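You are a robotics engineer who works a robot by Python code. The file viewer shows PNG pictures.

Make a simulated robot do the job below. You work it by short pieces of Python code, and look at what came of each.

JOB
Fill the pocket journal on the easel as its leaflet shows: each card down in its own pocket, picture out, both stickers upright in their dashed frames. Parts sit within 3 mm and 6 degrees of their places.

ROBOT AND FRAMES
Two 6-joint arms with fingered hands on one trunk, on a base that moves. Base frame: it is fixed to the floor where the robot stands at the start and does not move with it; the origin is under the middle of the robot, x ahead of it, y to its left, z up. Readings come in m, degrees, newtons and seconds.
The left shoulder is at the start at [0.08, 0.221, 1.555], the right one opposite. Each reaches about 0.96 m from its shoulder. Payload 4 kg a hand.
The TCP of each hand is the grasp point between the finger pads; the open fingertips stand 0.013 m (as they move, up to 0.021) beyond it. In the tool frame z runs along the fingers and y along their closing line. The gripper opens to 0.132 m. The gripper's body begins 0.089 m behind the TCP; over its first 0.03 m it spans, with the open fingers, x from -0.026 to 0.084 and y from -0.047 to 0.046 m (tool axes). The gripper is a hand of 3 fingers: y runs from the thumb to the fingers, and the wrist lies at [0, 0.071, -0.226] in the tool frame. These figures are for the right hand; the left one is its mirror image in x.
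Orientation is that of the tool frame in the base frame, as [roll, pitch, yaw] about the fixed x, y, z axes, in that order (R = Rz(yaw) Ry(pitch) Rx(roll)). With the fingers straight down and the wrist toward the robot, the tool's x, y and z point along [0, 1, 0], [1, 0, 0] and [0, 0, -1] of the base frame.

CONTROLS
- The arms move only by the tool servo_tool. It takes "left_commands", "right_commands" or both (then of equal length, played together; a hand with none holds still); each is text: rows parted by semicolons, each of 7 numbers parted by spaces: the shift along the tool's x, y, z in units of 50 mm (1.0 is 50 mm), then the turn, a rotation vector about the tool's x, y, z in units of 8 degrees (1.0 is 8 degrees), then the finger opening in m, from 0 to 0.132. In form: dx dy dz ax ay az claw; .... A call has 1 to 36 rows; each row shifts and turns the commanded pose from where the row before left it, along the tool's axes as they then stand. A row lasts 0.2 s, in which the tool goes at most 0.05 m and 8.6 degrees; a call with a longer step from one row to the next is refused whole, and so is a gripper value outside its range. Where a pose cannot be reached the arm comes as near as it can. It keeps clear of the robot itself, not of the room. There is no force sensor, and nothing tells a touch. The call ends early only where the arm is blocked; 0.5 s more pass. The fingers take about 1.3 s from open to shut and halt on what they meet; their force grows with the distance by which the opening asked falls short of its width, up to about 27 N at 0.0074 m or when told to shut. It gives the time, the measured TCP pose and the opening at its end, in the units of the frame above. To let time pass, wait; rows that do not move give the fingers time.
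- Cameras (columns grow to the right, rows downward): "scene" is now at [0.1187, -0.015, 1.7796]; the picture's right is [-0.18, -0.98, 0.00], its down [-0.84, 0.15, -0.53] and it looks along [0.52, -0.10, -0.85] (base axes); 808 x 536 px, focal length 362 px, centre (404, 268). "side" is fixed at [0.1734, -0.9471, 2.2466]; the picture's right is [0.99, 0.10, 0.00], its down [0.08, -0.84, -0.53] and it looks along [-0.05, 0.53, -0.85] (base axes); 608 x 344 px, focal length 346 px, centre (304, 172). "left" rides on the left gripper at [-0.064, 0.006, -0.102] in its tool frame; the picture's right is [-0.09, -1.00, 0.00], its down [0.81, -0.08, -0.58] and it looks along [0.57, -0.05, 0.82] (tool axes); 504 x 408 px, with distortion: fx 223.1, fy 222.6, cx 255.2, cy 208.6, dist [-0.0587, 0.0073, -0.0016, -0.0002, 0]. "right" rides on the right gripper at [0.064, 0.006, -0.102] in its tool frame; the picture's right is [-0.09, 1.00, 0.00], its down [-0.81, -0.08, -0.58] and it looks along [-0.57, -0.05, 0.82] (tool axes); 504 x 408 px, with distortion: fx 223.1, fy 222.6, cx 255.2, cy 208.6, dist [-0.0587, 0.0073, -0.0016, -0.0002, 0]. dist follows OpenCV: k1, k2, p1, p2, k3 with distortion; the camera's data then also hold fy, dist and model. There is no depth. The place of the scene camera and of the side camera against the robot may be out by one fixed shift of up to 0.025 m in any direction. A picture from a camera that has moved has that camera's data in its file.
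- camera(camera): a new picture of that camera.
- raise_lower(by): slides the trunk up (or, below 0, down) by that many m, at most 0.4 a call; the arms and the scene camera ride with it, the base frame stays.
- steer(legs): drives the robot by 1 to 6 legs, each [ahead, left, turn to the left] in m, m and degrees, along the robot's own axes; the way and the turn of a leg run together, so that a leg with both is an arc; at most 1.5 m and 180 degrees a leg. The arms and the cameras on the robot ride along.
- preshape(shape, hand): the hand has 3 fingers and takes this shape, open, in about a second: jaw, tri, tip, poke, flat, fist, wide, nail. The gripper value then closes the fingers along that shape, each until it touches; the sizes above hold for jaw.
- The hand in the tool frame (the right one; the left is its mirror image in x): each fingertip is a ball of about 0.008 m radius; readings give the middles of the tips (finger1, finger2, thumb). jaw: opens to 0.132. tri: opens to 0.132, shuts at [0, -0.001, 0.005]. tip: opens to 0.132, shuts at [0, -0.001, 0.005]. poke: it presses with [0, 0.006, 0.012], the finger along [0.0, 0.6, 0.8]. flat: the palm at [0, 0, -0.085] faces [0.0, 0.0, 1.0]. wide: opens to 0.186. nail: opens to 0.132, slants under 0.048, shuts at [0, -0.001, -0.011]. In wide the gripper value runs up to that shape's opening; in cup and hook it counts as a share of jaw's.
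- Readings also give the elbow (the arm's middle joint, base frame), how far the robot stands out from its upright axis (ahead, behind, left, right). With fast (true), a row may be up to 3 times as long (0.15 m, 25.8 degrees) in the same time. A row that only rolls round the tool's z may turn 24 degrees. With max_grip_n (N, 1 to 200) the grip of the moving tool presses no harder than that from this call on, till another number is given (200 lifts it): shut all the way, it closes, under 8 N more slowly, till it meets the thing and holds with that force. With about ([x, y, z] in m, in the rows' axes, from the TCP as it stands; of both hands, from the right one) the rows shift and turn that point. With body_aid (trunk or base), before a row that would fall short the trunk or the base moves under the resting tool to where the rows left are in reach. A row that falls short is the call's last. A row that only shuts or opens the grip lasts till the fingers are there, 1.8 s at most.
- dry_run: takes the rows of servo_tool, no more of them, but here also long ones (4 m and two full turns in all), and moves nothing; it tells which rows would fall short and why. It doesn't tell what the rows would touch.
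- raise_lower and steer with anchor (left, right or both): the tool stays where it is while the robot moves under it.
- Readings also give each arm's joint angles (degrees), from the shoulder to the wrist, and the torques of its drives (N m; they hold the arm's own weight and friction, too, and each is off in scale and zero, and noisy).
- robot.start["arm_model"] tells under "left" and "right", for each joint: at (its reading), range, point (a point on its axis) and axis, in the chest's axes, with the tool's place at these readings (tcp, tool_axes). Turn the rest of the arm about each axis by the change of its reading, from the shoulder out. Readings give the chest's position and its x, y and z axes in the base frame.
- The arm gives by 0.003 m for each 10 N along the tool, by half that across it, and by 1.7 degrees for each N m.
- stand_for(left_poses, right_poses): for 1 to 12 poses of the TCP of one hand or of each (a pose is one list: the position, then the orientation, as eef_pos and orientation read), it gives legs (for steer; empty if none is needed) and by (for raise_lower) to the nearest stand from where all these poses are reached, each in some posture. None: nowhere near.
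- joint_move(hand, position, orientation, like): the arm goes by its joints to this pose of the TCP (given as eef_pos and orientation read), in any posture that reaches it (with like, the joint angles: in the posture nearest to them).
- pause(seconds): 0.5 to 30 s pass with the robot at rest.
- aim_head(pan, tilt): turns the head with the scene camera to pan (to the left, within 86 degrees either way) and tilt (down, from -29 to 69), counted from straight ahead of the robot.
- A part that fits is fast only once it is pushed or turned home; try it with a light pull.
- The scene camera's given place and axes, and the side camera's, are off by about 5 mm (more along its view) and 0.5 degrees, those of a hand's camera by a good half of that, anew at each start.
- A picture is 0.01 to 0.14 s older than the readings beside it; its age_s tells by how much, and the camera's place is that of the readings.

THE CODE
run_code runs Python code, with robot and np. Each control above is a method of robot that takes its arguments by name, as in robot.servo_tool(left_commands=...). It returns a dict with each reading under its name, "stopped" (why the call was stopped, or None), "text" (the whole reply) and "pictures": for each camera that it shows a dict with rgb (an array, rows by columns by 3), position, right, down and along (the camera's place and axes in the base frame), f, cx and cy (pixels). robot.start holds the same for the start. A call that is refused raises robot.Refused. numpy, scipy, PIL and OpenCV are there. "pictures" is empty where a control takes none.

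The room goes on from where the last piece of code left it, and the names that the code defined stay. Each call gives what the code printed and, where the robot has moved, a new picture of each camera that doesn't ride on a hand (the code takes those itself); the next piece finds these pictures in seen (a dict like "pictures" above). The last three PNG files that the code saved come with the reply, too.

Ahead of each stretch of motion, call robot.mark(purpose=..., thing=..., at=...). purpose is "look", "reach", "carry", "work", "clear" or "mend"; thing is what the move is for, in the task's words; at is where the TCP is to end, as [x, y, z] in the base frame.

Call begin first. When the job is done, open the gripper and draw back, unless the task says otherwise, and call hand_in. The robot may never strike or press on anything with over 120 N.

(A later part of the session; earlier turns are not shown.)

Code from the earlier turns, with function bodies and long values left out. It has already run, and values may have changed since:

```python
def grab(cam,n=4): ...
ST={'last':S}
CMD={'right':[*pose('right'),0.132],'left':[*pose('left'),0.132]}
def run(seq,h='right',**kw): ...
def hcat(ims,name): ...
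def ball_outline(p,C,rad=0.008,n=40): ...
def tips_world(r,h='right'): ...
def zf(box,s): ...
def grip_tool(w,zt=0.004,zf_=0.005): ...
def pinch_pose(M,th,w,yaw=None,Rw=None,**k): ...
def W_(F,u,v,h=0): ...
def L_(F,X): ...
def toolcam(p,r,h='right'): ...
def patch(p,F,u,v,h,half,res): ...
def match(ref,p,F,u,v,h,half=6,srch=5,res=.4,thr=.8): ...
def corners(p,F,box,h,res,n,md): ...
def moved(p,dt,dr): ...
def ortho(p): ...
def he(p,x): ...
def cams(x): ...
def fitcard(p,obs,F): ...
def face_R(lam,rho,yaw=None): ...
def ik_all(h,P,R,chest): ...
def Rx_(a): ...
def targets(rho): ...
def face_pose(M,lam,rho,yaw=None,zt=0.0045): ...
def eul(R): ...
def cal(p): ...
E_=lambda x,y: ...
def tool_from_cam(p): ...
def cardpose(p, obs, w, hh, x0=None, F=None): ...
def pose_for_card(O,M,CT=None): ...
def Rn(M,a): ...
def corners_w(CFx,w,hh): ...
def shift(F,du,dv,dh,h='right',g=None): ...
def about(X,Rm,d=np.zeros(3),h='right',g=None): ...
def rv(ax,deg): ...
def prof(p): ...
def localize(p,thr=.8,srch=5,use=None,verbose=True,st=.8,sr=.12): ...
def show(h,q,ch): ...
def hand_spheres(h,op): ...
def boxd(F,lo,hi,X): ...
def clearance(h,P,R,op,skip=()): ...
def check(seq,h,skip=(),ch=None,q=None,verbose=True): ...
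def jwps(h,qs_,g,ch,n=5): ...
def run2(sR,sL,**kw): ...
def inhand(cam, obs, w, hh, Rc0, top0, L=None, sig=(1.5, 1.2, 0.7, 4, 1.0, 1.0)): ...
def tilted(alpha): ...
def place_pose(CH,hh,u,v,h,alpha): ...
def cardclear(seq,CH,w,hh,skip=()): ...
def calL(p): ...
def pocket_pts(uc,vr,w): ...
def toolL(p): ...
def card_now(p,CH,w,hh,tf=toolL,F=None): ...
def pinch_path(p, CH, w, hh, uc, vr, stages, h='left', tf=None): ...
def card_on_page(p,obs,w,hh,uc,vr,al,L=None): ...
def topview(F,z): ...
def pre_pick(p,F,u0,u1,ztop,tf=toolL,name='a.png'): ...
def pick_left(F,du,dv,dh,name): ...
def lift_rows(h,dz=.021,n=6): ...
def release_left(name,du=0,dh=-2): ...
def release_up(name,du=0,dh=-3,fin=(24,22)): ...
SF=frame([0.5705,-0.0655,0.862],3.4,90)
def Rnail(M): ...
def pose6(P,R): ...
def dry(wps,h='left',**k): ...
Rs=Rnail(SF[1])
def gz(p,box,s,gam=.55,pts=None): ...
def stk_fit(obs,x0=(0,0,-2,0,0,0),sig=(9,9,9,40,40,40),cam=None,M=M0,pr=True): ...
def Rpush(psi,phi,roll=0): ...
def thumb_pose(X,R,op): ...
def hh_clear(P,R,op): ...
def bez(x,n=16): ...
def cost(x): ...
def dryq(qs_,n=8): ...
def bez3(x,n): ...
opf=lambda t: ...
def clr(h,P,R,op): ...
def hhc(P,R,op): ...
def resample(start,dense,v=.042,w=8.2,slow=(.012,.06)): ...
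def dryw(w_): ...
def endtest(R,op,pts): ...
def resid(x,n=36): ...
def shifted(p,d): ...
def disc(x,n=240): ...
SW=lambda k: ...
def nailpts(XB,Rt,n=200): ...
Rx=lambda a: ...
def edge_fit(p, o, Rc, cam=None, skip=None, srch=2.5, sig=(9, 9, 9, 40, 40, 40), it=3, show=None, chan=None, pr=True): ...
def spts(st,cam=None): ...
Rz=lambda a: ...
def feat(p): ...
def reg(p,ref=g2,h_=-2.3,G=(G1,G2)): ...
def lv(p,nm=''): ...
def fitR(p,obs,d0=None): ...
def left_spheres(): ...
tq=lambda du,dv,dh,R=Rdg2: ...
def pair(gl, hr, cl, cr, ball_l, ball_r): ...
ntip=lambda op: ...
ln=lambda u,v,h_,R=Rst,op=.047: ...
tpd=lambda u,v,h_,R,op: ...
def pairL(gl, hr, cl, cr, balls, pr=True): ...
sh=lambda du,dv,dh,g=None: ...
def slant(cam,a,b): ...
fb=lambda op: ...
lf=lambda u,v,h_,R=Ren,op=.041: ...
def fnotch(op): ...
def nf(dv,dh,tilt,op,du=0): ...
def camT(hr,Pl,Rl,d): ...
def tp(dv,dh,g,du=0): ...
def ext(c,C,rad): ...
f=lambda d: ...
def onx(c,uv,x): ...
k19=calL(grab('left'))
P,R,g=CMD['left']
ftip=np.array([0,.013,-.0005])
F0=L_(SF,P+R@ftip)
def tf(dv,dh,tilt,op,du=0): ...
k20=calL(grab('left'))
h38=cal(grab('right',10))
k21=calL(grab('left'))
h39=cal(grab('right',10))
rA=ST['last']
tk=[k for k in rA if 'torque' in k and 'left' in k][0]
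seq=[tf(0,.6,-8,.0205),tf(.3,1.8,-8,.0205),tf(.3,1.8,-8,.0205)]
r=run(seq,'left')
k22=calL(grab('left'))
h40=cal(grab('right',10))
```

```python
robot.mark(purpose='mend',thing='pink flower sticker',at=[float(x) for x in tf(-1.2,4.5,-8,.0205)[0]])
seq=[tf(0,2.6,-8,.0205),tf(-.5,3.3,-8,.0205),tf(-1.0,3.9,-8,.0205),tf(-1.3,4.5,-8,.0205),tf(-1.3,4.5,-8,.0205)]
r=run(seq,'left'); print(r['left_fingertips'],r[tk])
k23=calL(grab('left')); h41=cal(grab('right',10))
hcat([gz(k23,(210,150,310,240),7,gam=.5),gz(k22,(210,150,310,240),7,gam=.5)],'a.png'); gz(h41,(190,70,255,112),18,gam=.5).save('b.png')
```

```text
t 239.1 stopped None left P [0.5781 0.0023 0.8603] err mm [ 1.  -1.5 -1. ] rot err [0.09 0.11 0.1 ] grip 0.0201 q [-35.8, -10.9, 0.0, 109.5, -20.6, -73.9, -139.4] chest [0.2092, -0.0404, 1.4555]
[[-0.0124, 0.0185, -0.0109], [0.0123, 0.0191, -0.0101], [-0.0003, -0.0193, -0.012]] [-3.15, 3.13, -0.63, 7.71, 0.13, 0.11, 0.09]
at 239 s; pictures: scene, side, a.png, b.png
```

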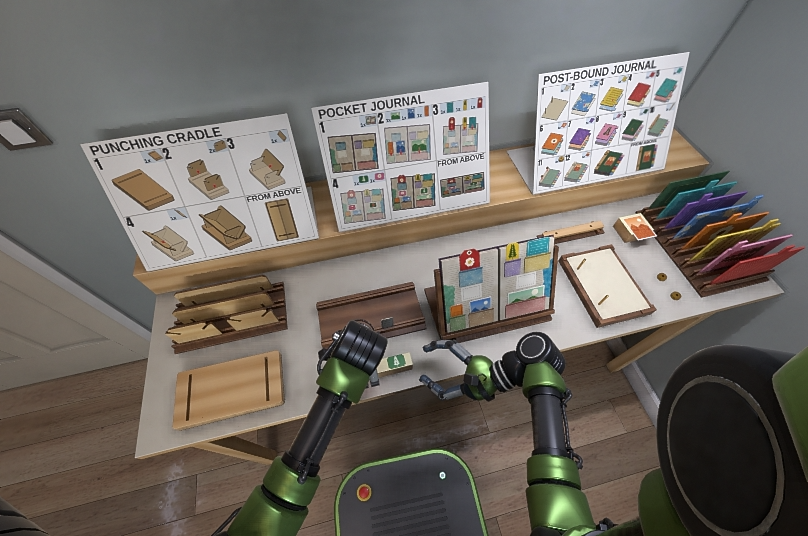

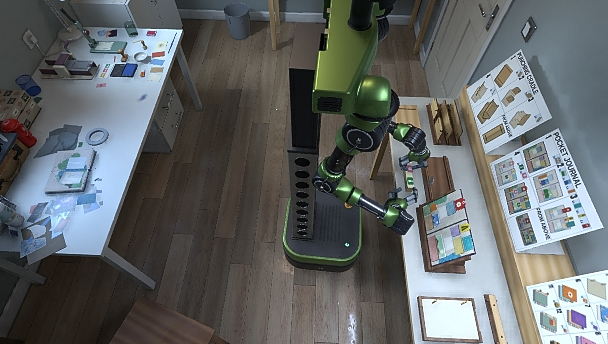

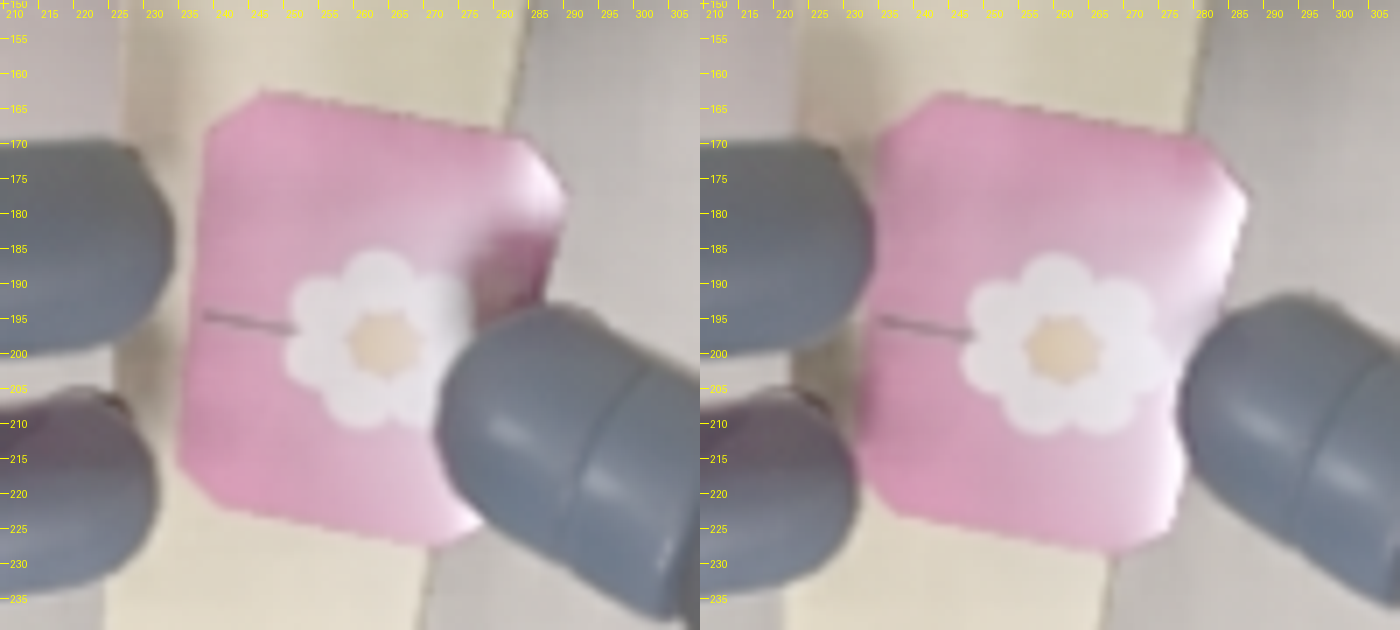

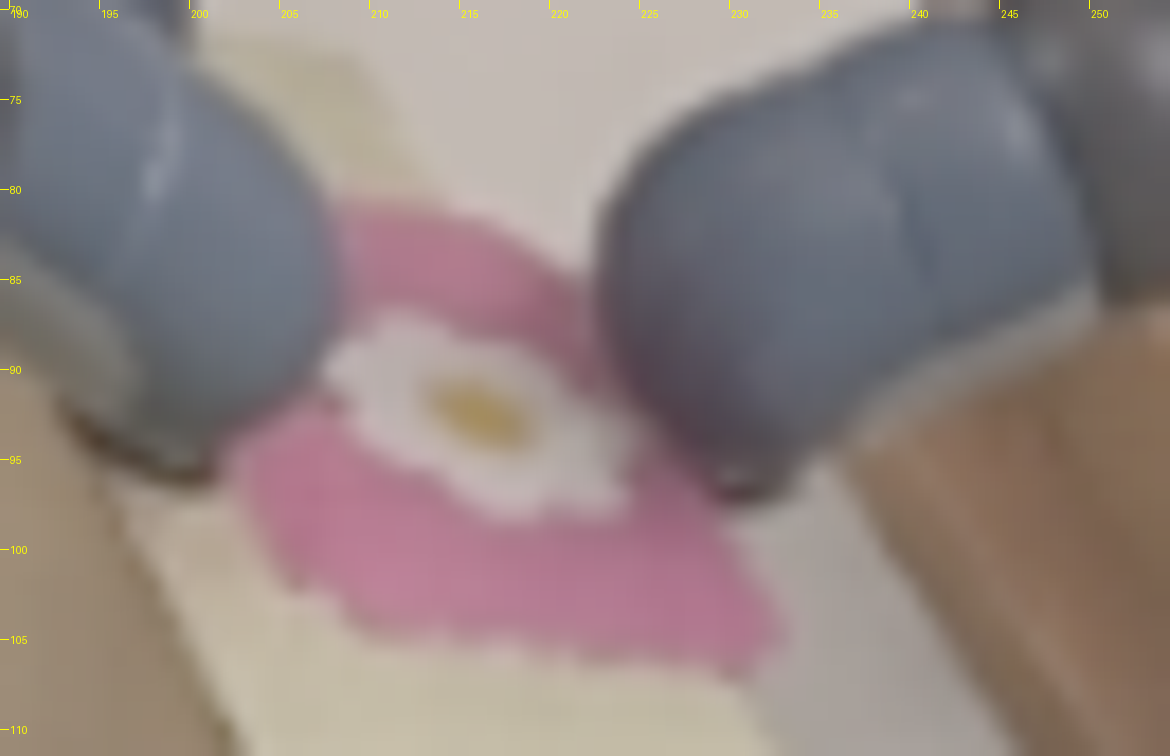

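```python
seq=[tf(-1.8,5.2,-8,.0205),tf(-2.3,6,-8,.0205),tf(-2.7,7,-8,.0205),tf(-2.7,7,-8,.0205)]
r=run(seq,'left'); print(r['left_fingertips'],r[tk])
k24=calL(grab('left')); h42=cal(grab('right',10))
hcat([gz(k24,(210,150,310,240),7,gam=.5),gz(k23,(210,150,310,240),7,gam=.5)],'a.png'); gz(h42,(190,70,255,112),18,gam=.5).save('b.png')
```

```text
t 240.3 stopped None left P [0.5777 0.0025 0.8614] err mm [ 2.  -1.2 -2.4] rot err [0.09 0.11 0.1 ] grip 0.021 q [-36.0, -11.1, 0.0, 110.0, -20.6, -74.2, -139.4] chest [0.2088, -0.0404, 1.4555]
[[-0.0124, 0.0185, -0.0109], [0.0123, 0.0191, -0.0101], [-0.0003, -0.0193, -0.012]] [-2.67, 4.48, -0.76, 8.25, -0.02, 0.28, 0.06]
at 240 s; pictures: scene, side, a.png, b.png
```

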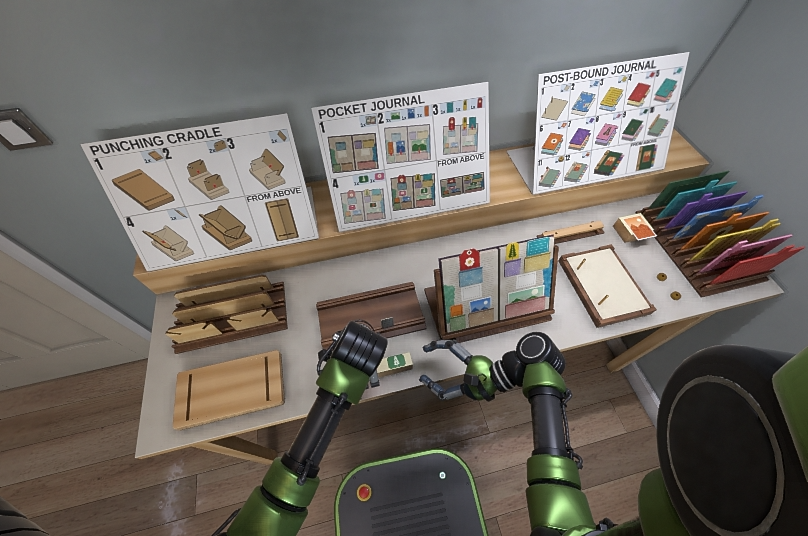

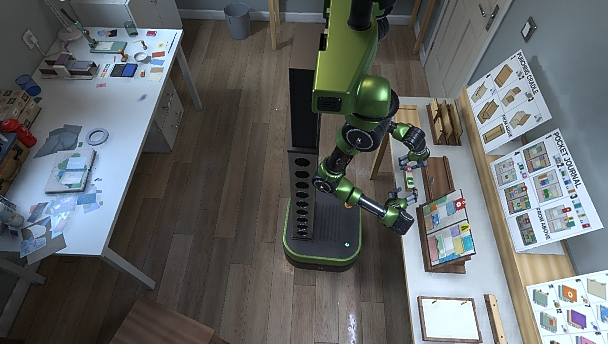

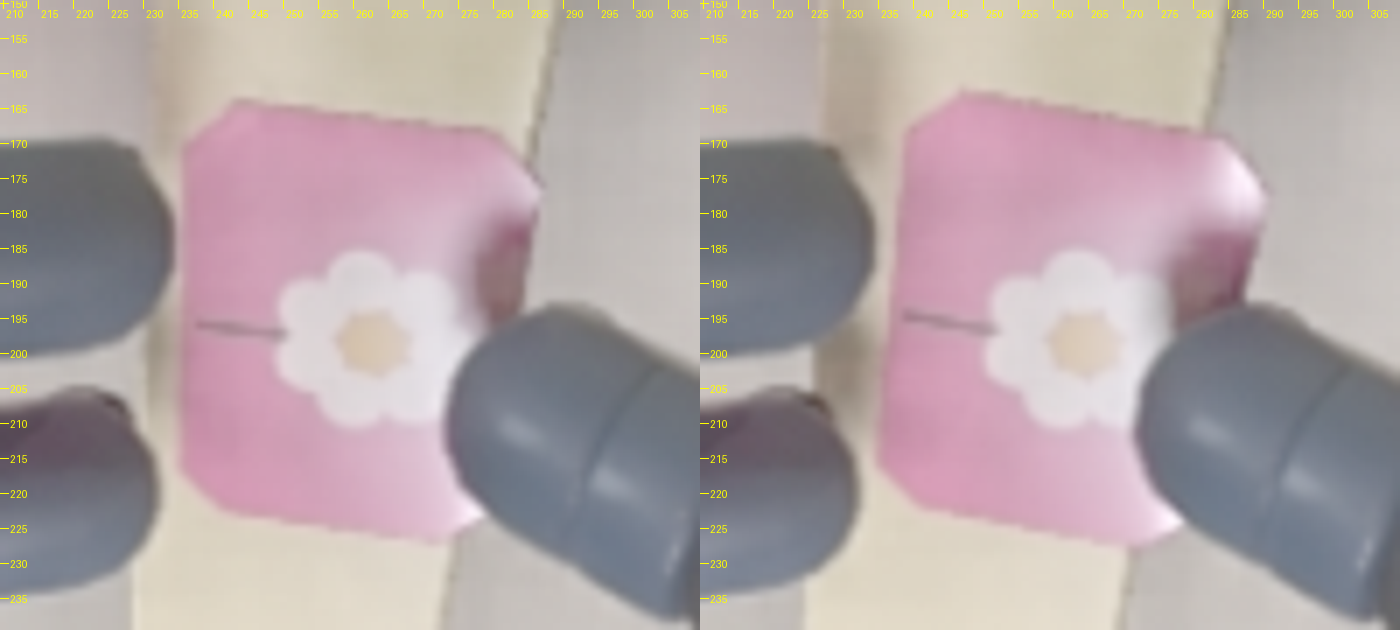

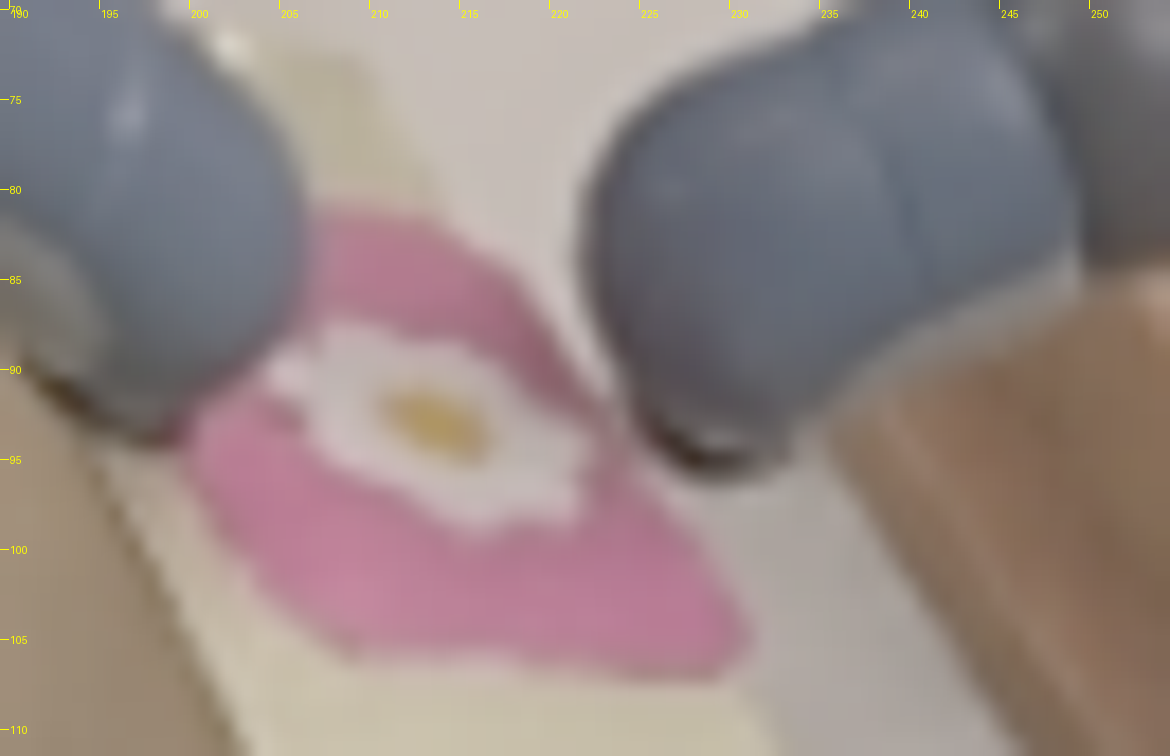

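```python
seq=[tf(-.5,6.5,-8,.0243),tf(1.3,5,-8,.028),tf(1.3,2.5,-8,.028),tf(1.3,0,-8,.028),tf(1.3,-1.4,-8,.028),tf(1.3,-1.4,-8,.028),tf(3,-1.4,-8,.028),tf(4.7,-1.4,-8,.028),tf(6,-1.4,-8,.028)]
robot.mark(purpose='mend',thing='pink flower sticker',at=[float(x) for x in tf(10,-1.4,-8,.028)[0]])
r=run(seq,'left'); print(r['left_fingertips'],r[tk])
k25=calL(grab('left')); h43=cal(grab('right',10))
gz(k25,(200,150,310,240),8,gam=.5).save('a.png'); gz(h43,(190,70,255,112),18,gam=.5).save('b.png')
```

```text
t 242.3 stopped None left P [0.5834 0.0032 0.8538] err mm [-1.  -1.  -1.6] rot err [-0.01  0.2   0.2 ] grip 0.0289 q [-35.1, -10.3, 0.0, 108.2, -20.3, -72.9, -139.8] chest [0.2088, -0.0405, 1.4555]
[[-0.0117, 0.022, -0.0109], [0.0119, 0.0223, -0.0111], [0.0, -0.0229, -0.0123]] [-2.35, 4.58, -0.65, 7.0, -0.1, 0.5, 0.07]
at 242 s; pictures: scene, side, a.png, b.png
```

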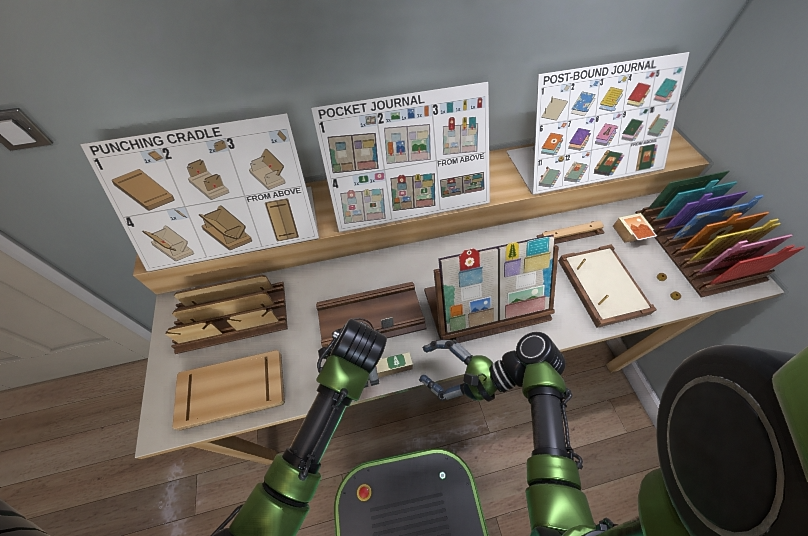

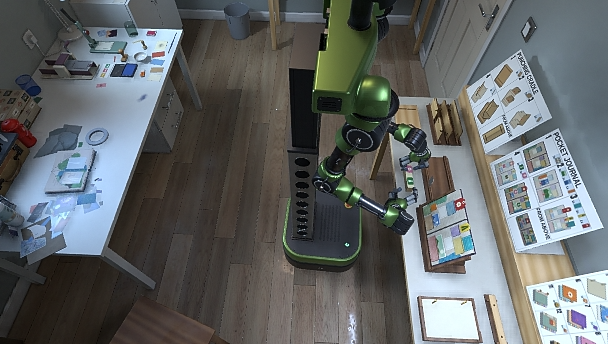

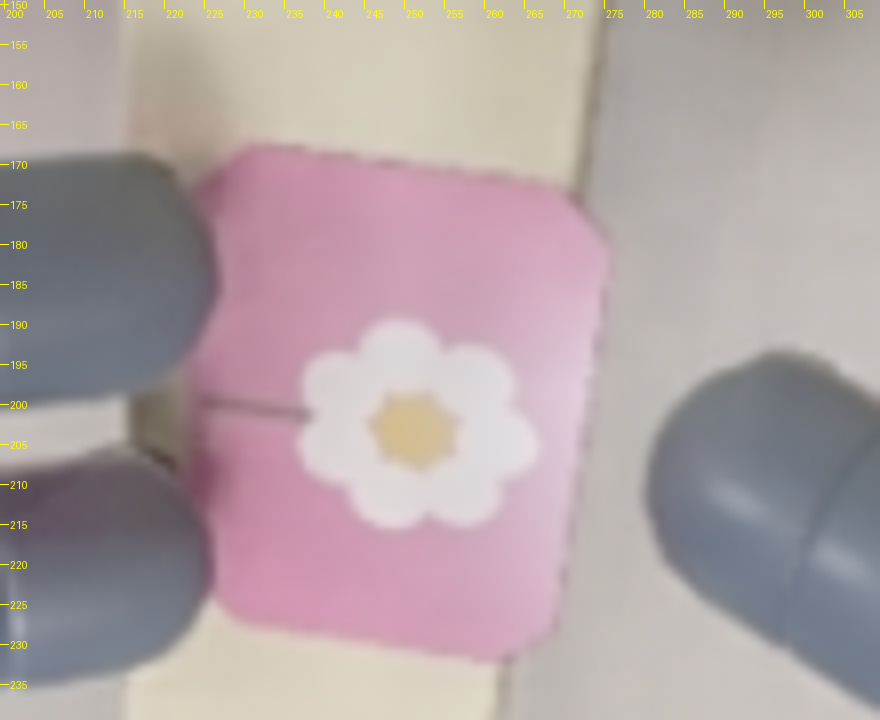

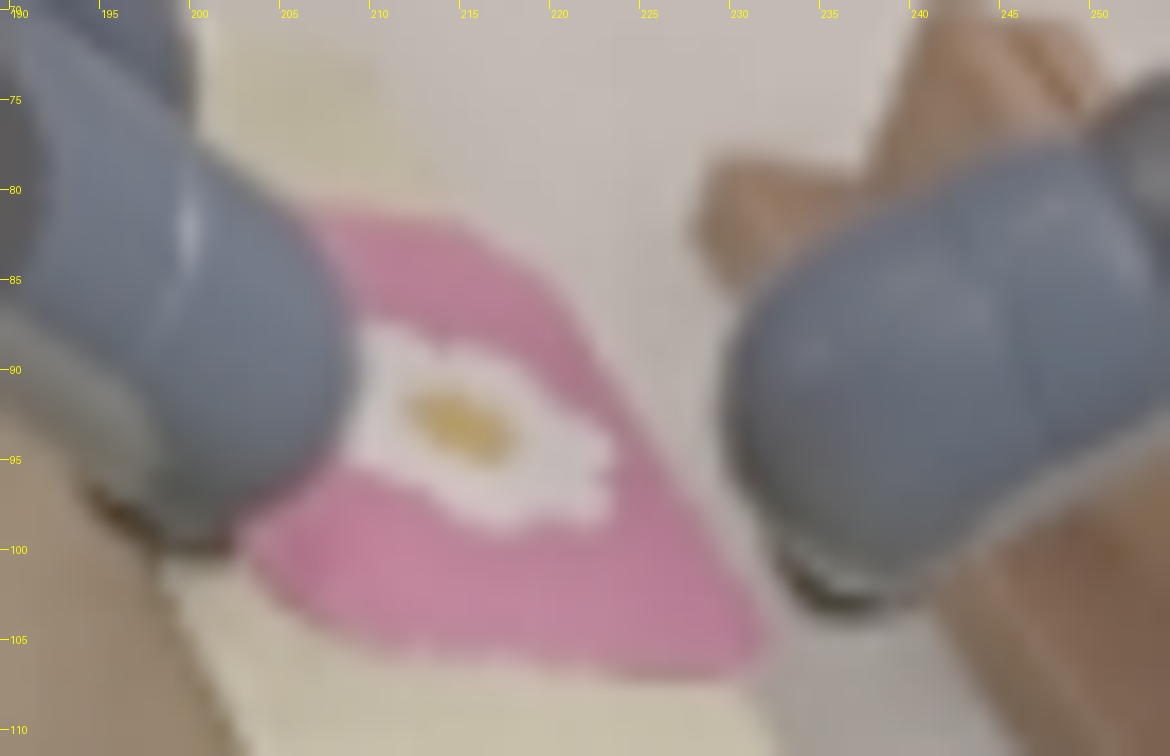

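```python
seq=[tf(7.3,-1.7,-8,.028),tf(8.8,-1.8,-8,.028),tf(10.3,-1.8,-8,.028),tf(11.5,-1.8,-8,.028)]
r=run(seq,'left'); print(r['left_fingertips'],r[tk])
k26=calL(grab('left')); h44=cal(grab('right',10))
gz(k26,(200,150,310,240),8,gam=.5).save('a.png'); gz(h44,(190,70,255,112),18,gam=.5).save('b.png')
```

```text
t 243.3 stopped None left P [0.5887 0.0034 0.8543] err mm [-1.2 -1.2 -0.7] rot err [-0.01  0.2   0.2 ] grip 0.029 q [-34.5, -9.5, 0.0, 107.4, -19.9, -72.8, -140.5] chest [0.2085, -0.0405, 1.4555]
[[-0.0117, 0.022, -0.0109], [0.0126, 0.0233, -0.011], [0.0, -0.0229, -0.0123]] [-2.02, 4.43, -0.76, 6.51, -0.24, 0.61, 0.04]
at 243 s; pictures: scene, side, a.png, b.png
```

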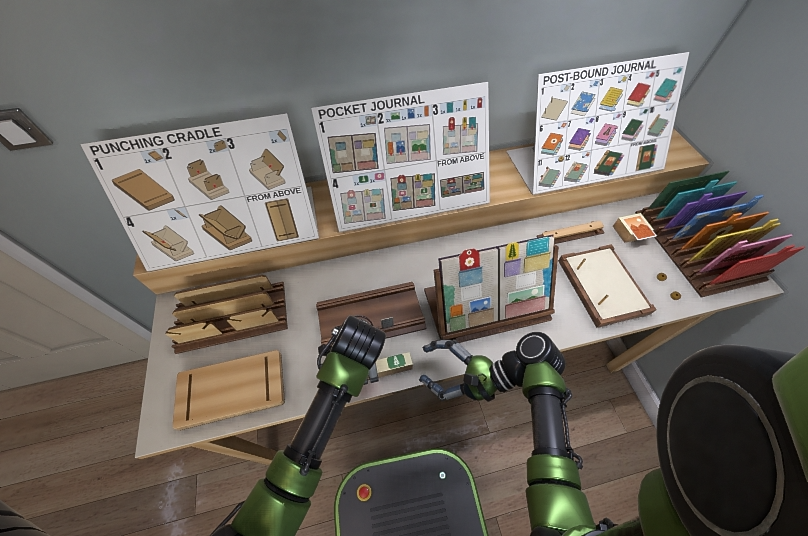

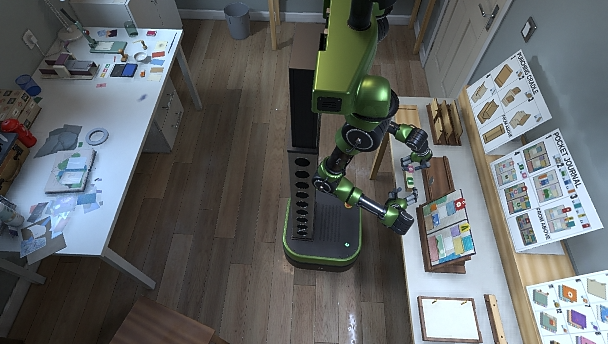

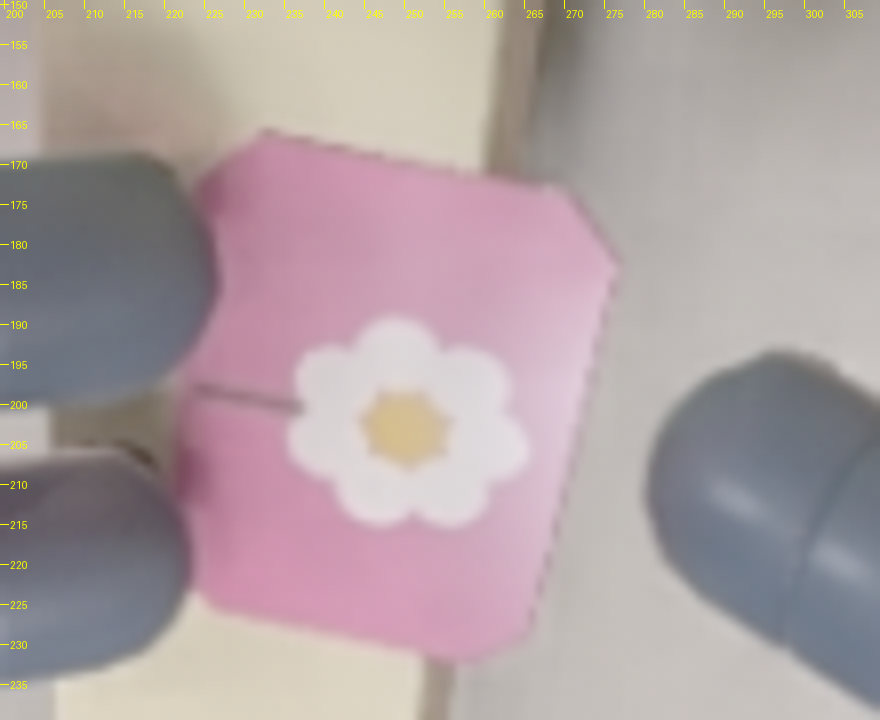

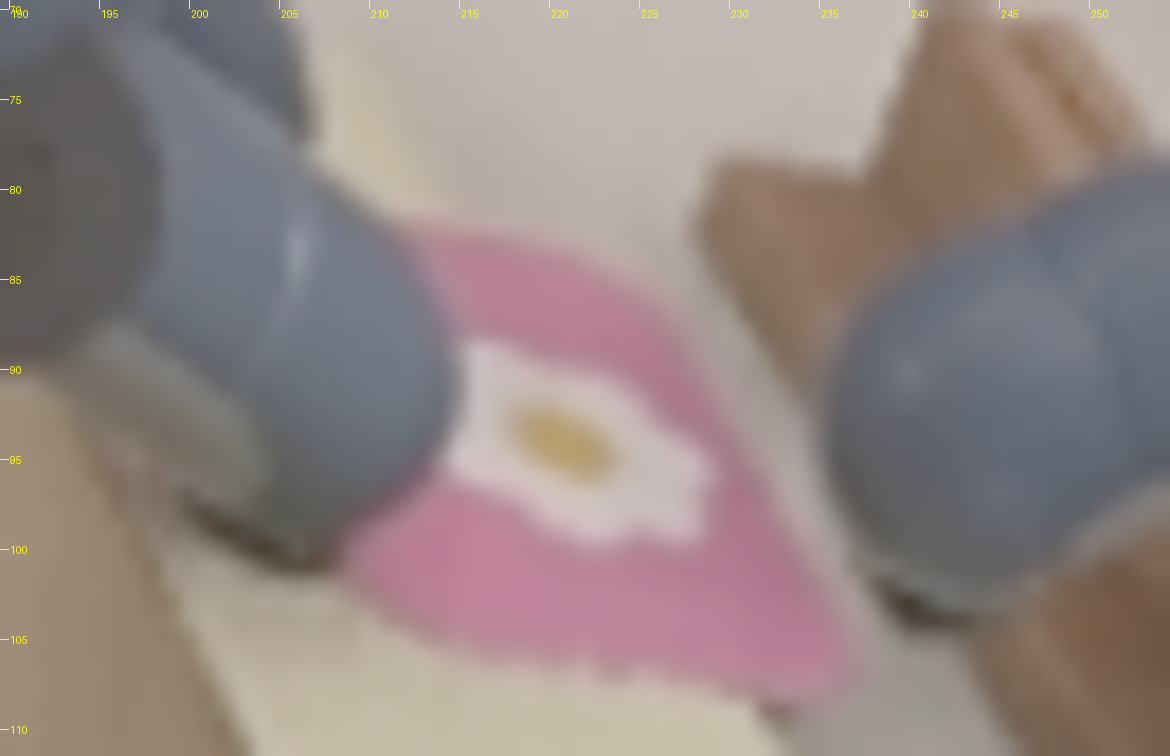

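```python
Pl,Rl=toolL(k26); Mp=Rl.T@SF[1]
obsL=dict(BLs=(232.5,165.5),TLs=(270,173.2),TLt=(277.2,182.3),TRs=(258,232.5),TRt=(265.7,228.3),BRs=(227,226))
o,Rc=stk_fit(obsL,x0=(0,4,-3,0,0,0),sig=(9,9,9,.5,.5,10),M=Mp)
du=float(np.clip(o[0]*1000,-2,2)); print(du)
seq=[tf(11,0,-8,.028),tf(10,2.2,-8,.028,du*.3),tf(8.5,4,-8,.0243,du*.7),tf(6.5,4.5,-8,.0205,du),tf(4.6,4.5,-8,.0205,du),tf(3.2,4.5,-8,.0205,du),tf(2.7,4.5,-8,.0205,du)]
robot.mark(purpose='reach',thing='pink flower sticker',at=[float(x) for x in seq[-1][0]])
r=run(seq,'left'); print(r['left_fingertips'],r[tk])
k27=calL(grab('left')); h45=cal(grab('right',10))
hcat([gz(k27,(210,150,310,240),7,gam=.5),gz(k23,(210,150,310,240),7,gam=.5)],'a.png'); gz(h45,(190,70,255,112),18,gam=.5).save('b.png')
```

```text
pose [ 2.53  4.15 -3.15  0.13  0.49  3.2 ] sd [0.3 0.1 0.6 0.4 0.4 0.2] res [-0.3  0.5  0.9  0.6 -0.7 -0.8  0.8 -0.3 -0.   0.6 -0.7 -0.6]
2.0
t 245.3 stopped None left P [0.5818 0.0004 0.8588] err mm [ 0.6 -1.7 -2.5] rot err [-0.01  0.1   0.2 ] grip 0.0195 q [-35.8, -10.3, 0.0, 108.9, -20.5, -73.8, -139.5] chest [0.209, -0.0405, 1.4555]
[[-0.012, 0.0182, -0.0109], [0.0126, 0.0177, -0.0098], [-0.0002, -0.0188, -0.0105]] [-3.24, 3.89, -0.74, 7.55, -0.07, 0.47, 0.16]
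at 245 s; pictures: scene, side, a.png, b.png
```

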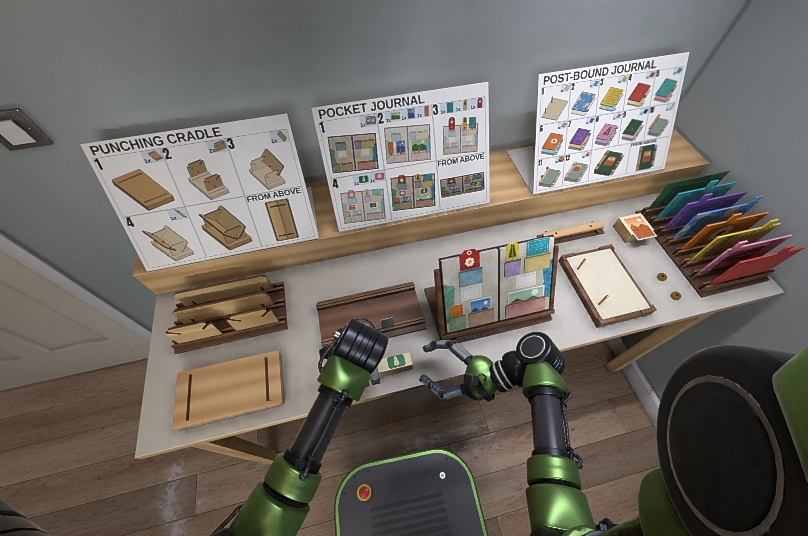

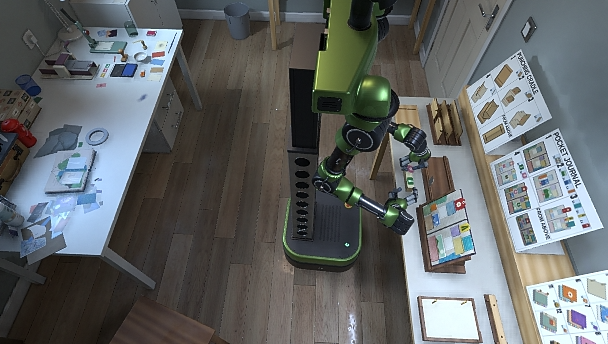

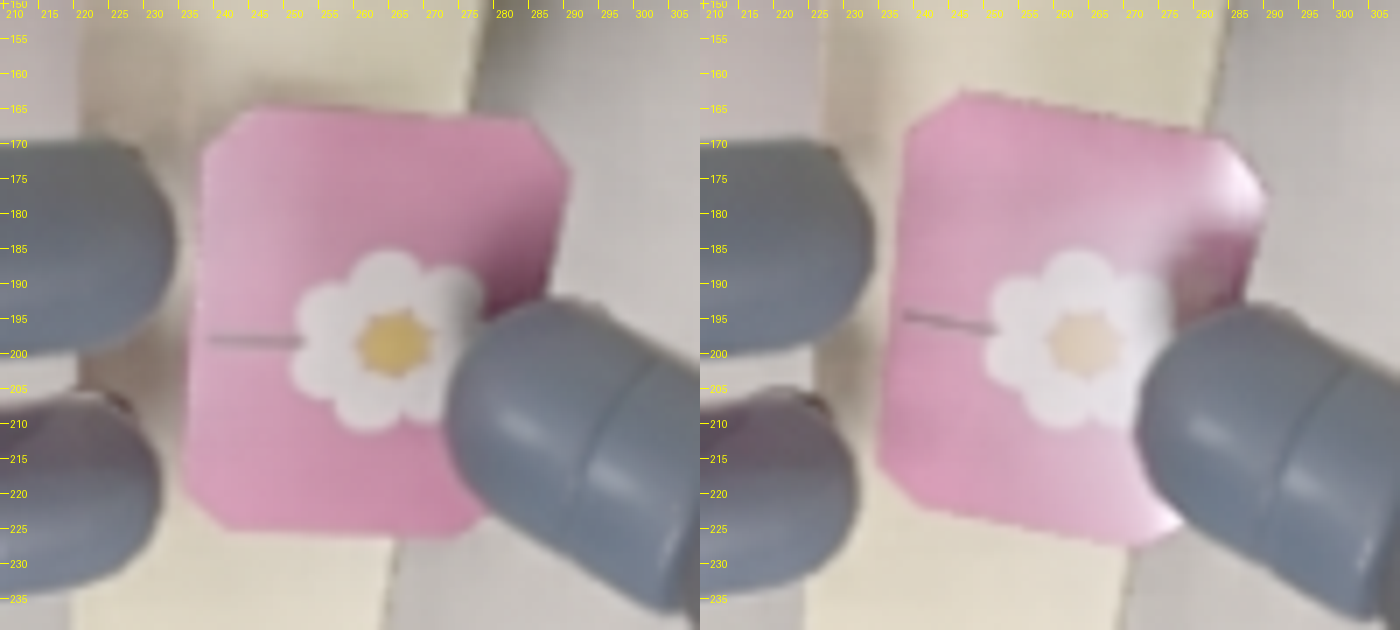

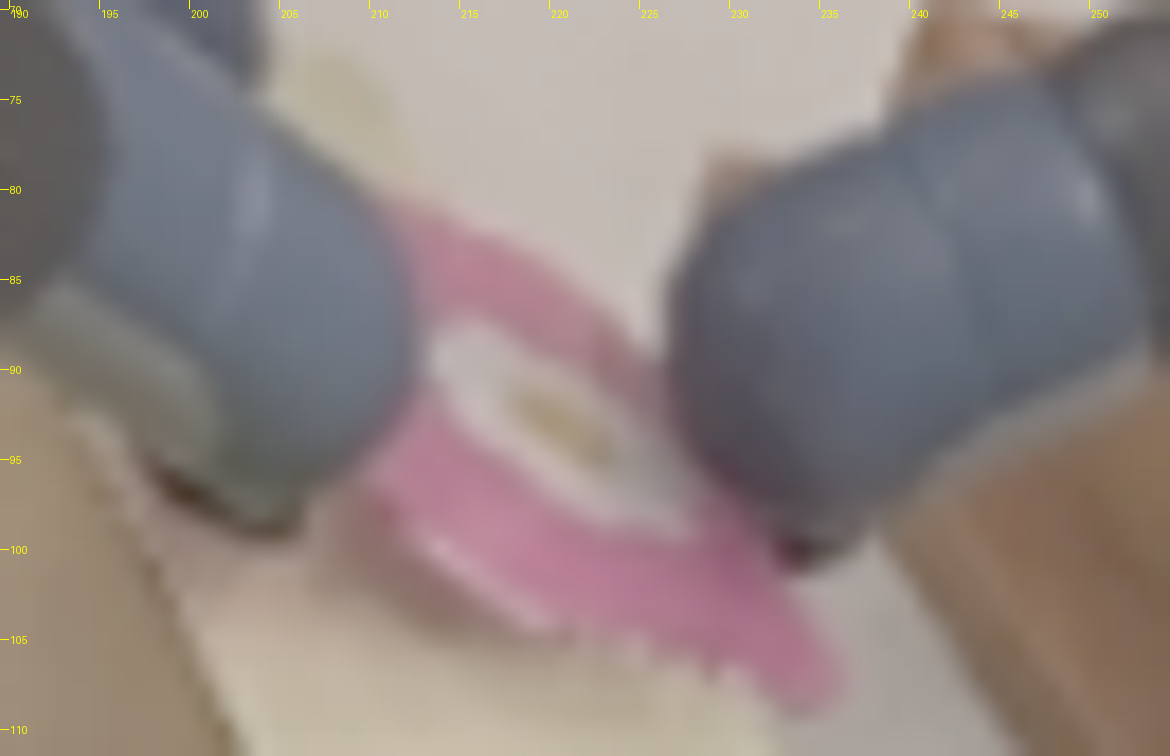

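```python
seq=[tf(2.7,3.7,-8,.0205,du),tf(2.7,3.7,-8,.0205,du)]
r=run(seq,'left'); print(r['left_fingertips'],r[tk])
k28=calL(grab('left')); h46=cal(grab('right',10))
Pl,Rl=toolL(k28)
hcat([gz(k28,(210,150,310,240),7,gam=.5),gz(k27,(210,150,310,240),7,gam=.5)],'a.png'); gz(h46,(190,70,255,112),18,gam=.5).save('b.png')
```

```text
t 246.0 stopped None left P [0.5814 0.0005 0.8584] err mm [ 0.2 -1.6 -2.1] rot err [0.09 0.11 0.1 ] grip 0.0194 q [-35.8, -10.3, 0.0, 108.8, -20.5, -73.8, -139.4] chest [0.209, -0.0405, 1.4555]
[[-0.012, 0.0182, -0.0109], [0.0126, 0.0177, -0.0098], [-0.0002, -0.0188, -0.0105]] [-3.18, 3.86, -0.69, 7.63, -0.09, 0.49, 0.14]
at 246 s; pictures: scene, side, a.png, b.png
```

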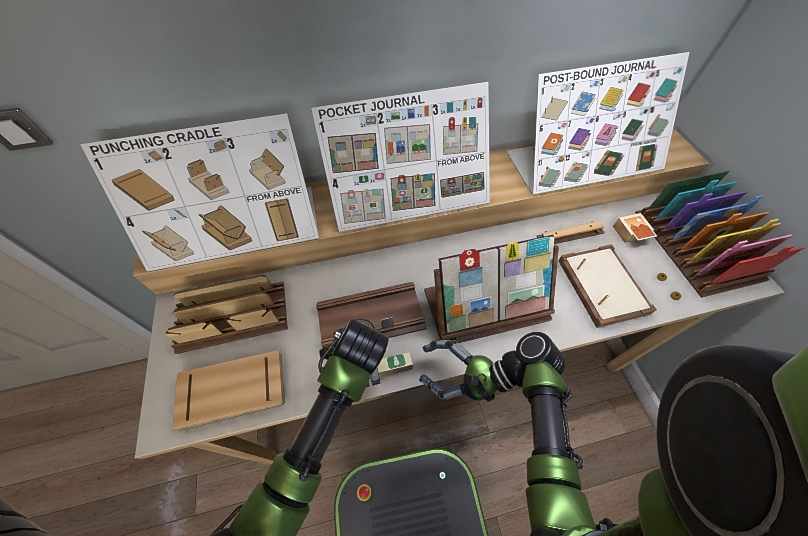

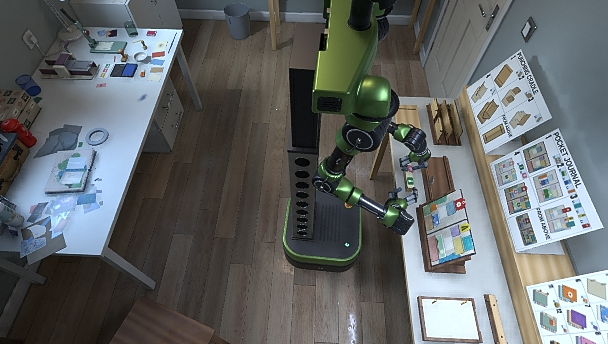

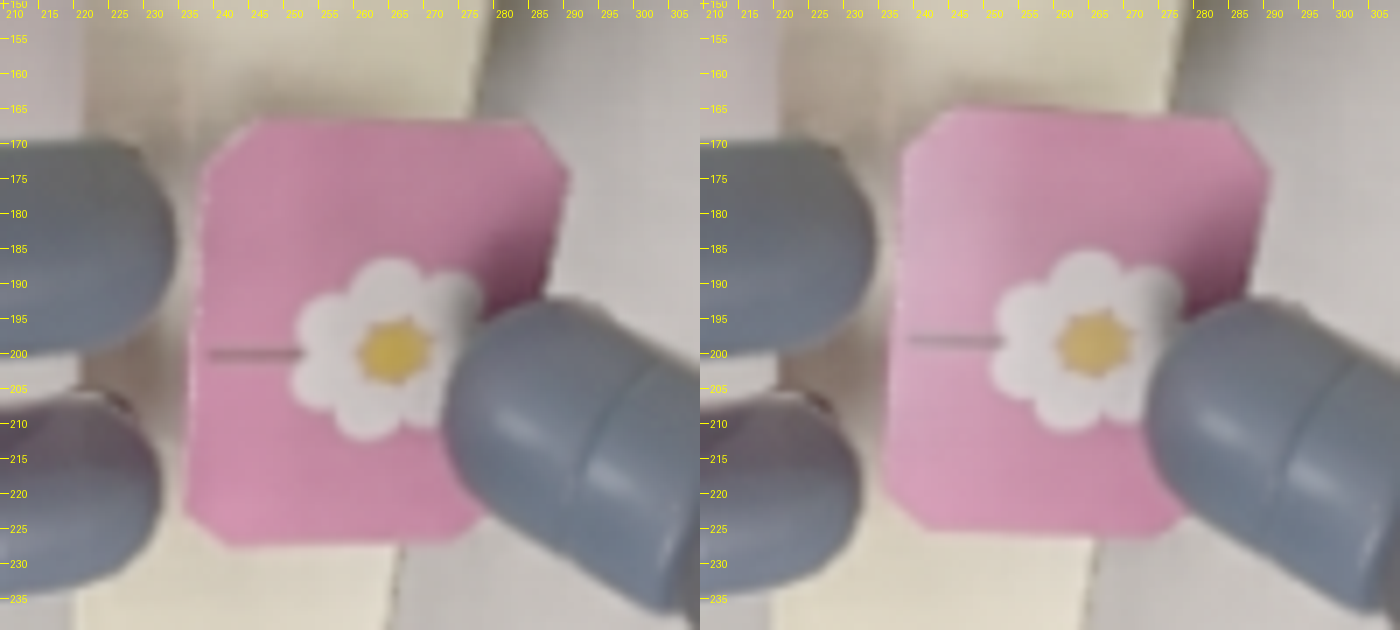

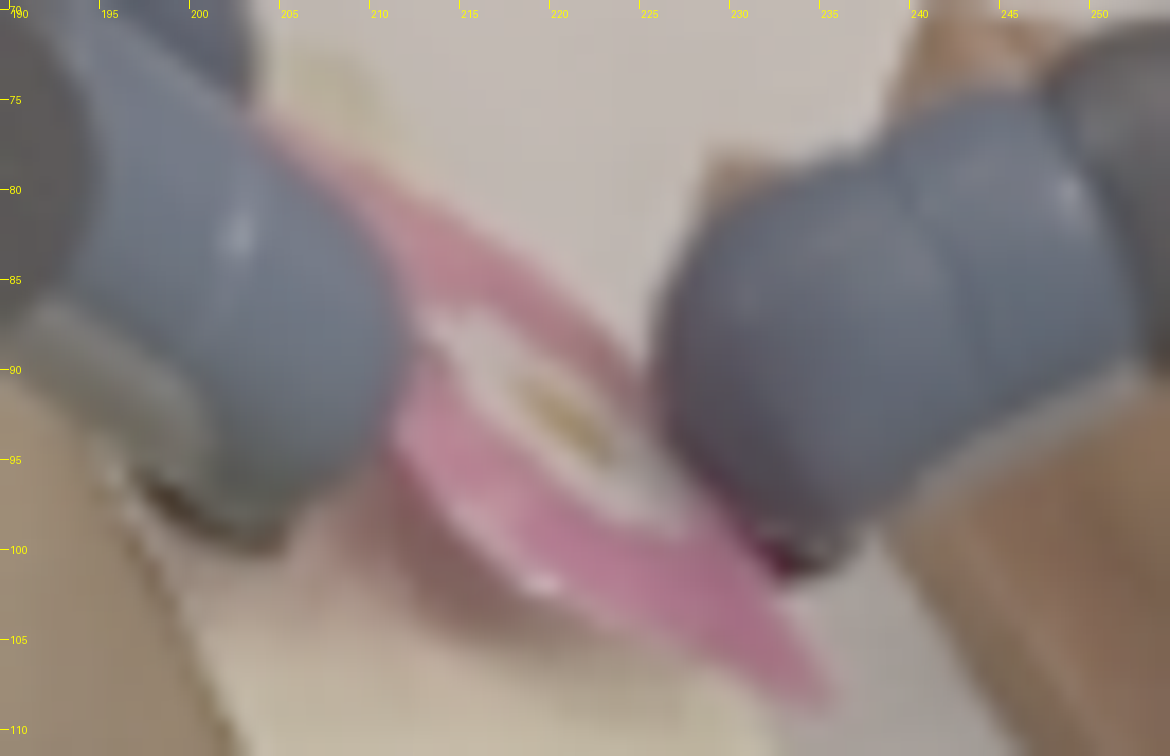

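```python
seq=[tf(2.7,3.7,-8,.015,du)]
r=run(seq,'left',max_grip_n=3); print(r['left_fingertips'],r[tk])
k29=calL(grab('left')); h47=cal(grab('right',10))
hcat([gz(k29,(210,150,310,240),7,gam=.5),gz(k28,(210,150,310,240),7,gam=.5)],'a.png'); gz(h47,(190,70,255,112),18,gam=.5).save('b.png')
```

```text
t 247.2 stopped None left P [0.5812 0.0005 0.8581] err mm [-0.  -1.6 -2.4] rot err [-0.01  0.1   0.2 ] grip 0.0169 q [-35.8, -10.3, 0.0, 108.8, -20.6, -73.7, -139.3] chest [0.2091, -0.0405, 1.4555]
[[-0.0123, 0.0162, -0.0105], [0.0123, 0.016, -0.0108], [0.0002, -0.0154, -0.013]] [-2.97, 4.45, -0.73, 7.94, -0.03, 0.32, 0.1]
at 247 s; pictures: scene, side, a.png, b.png
```

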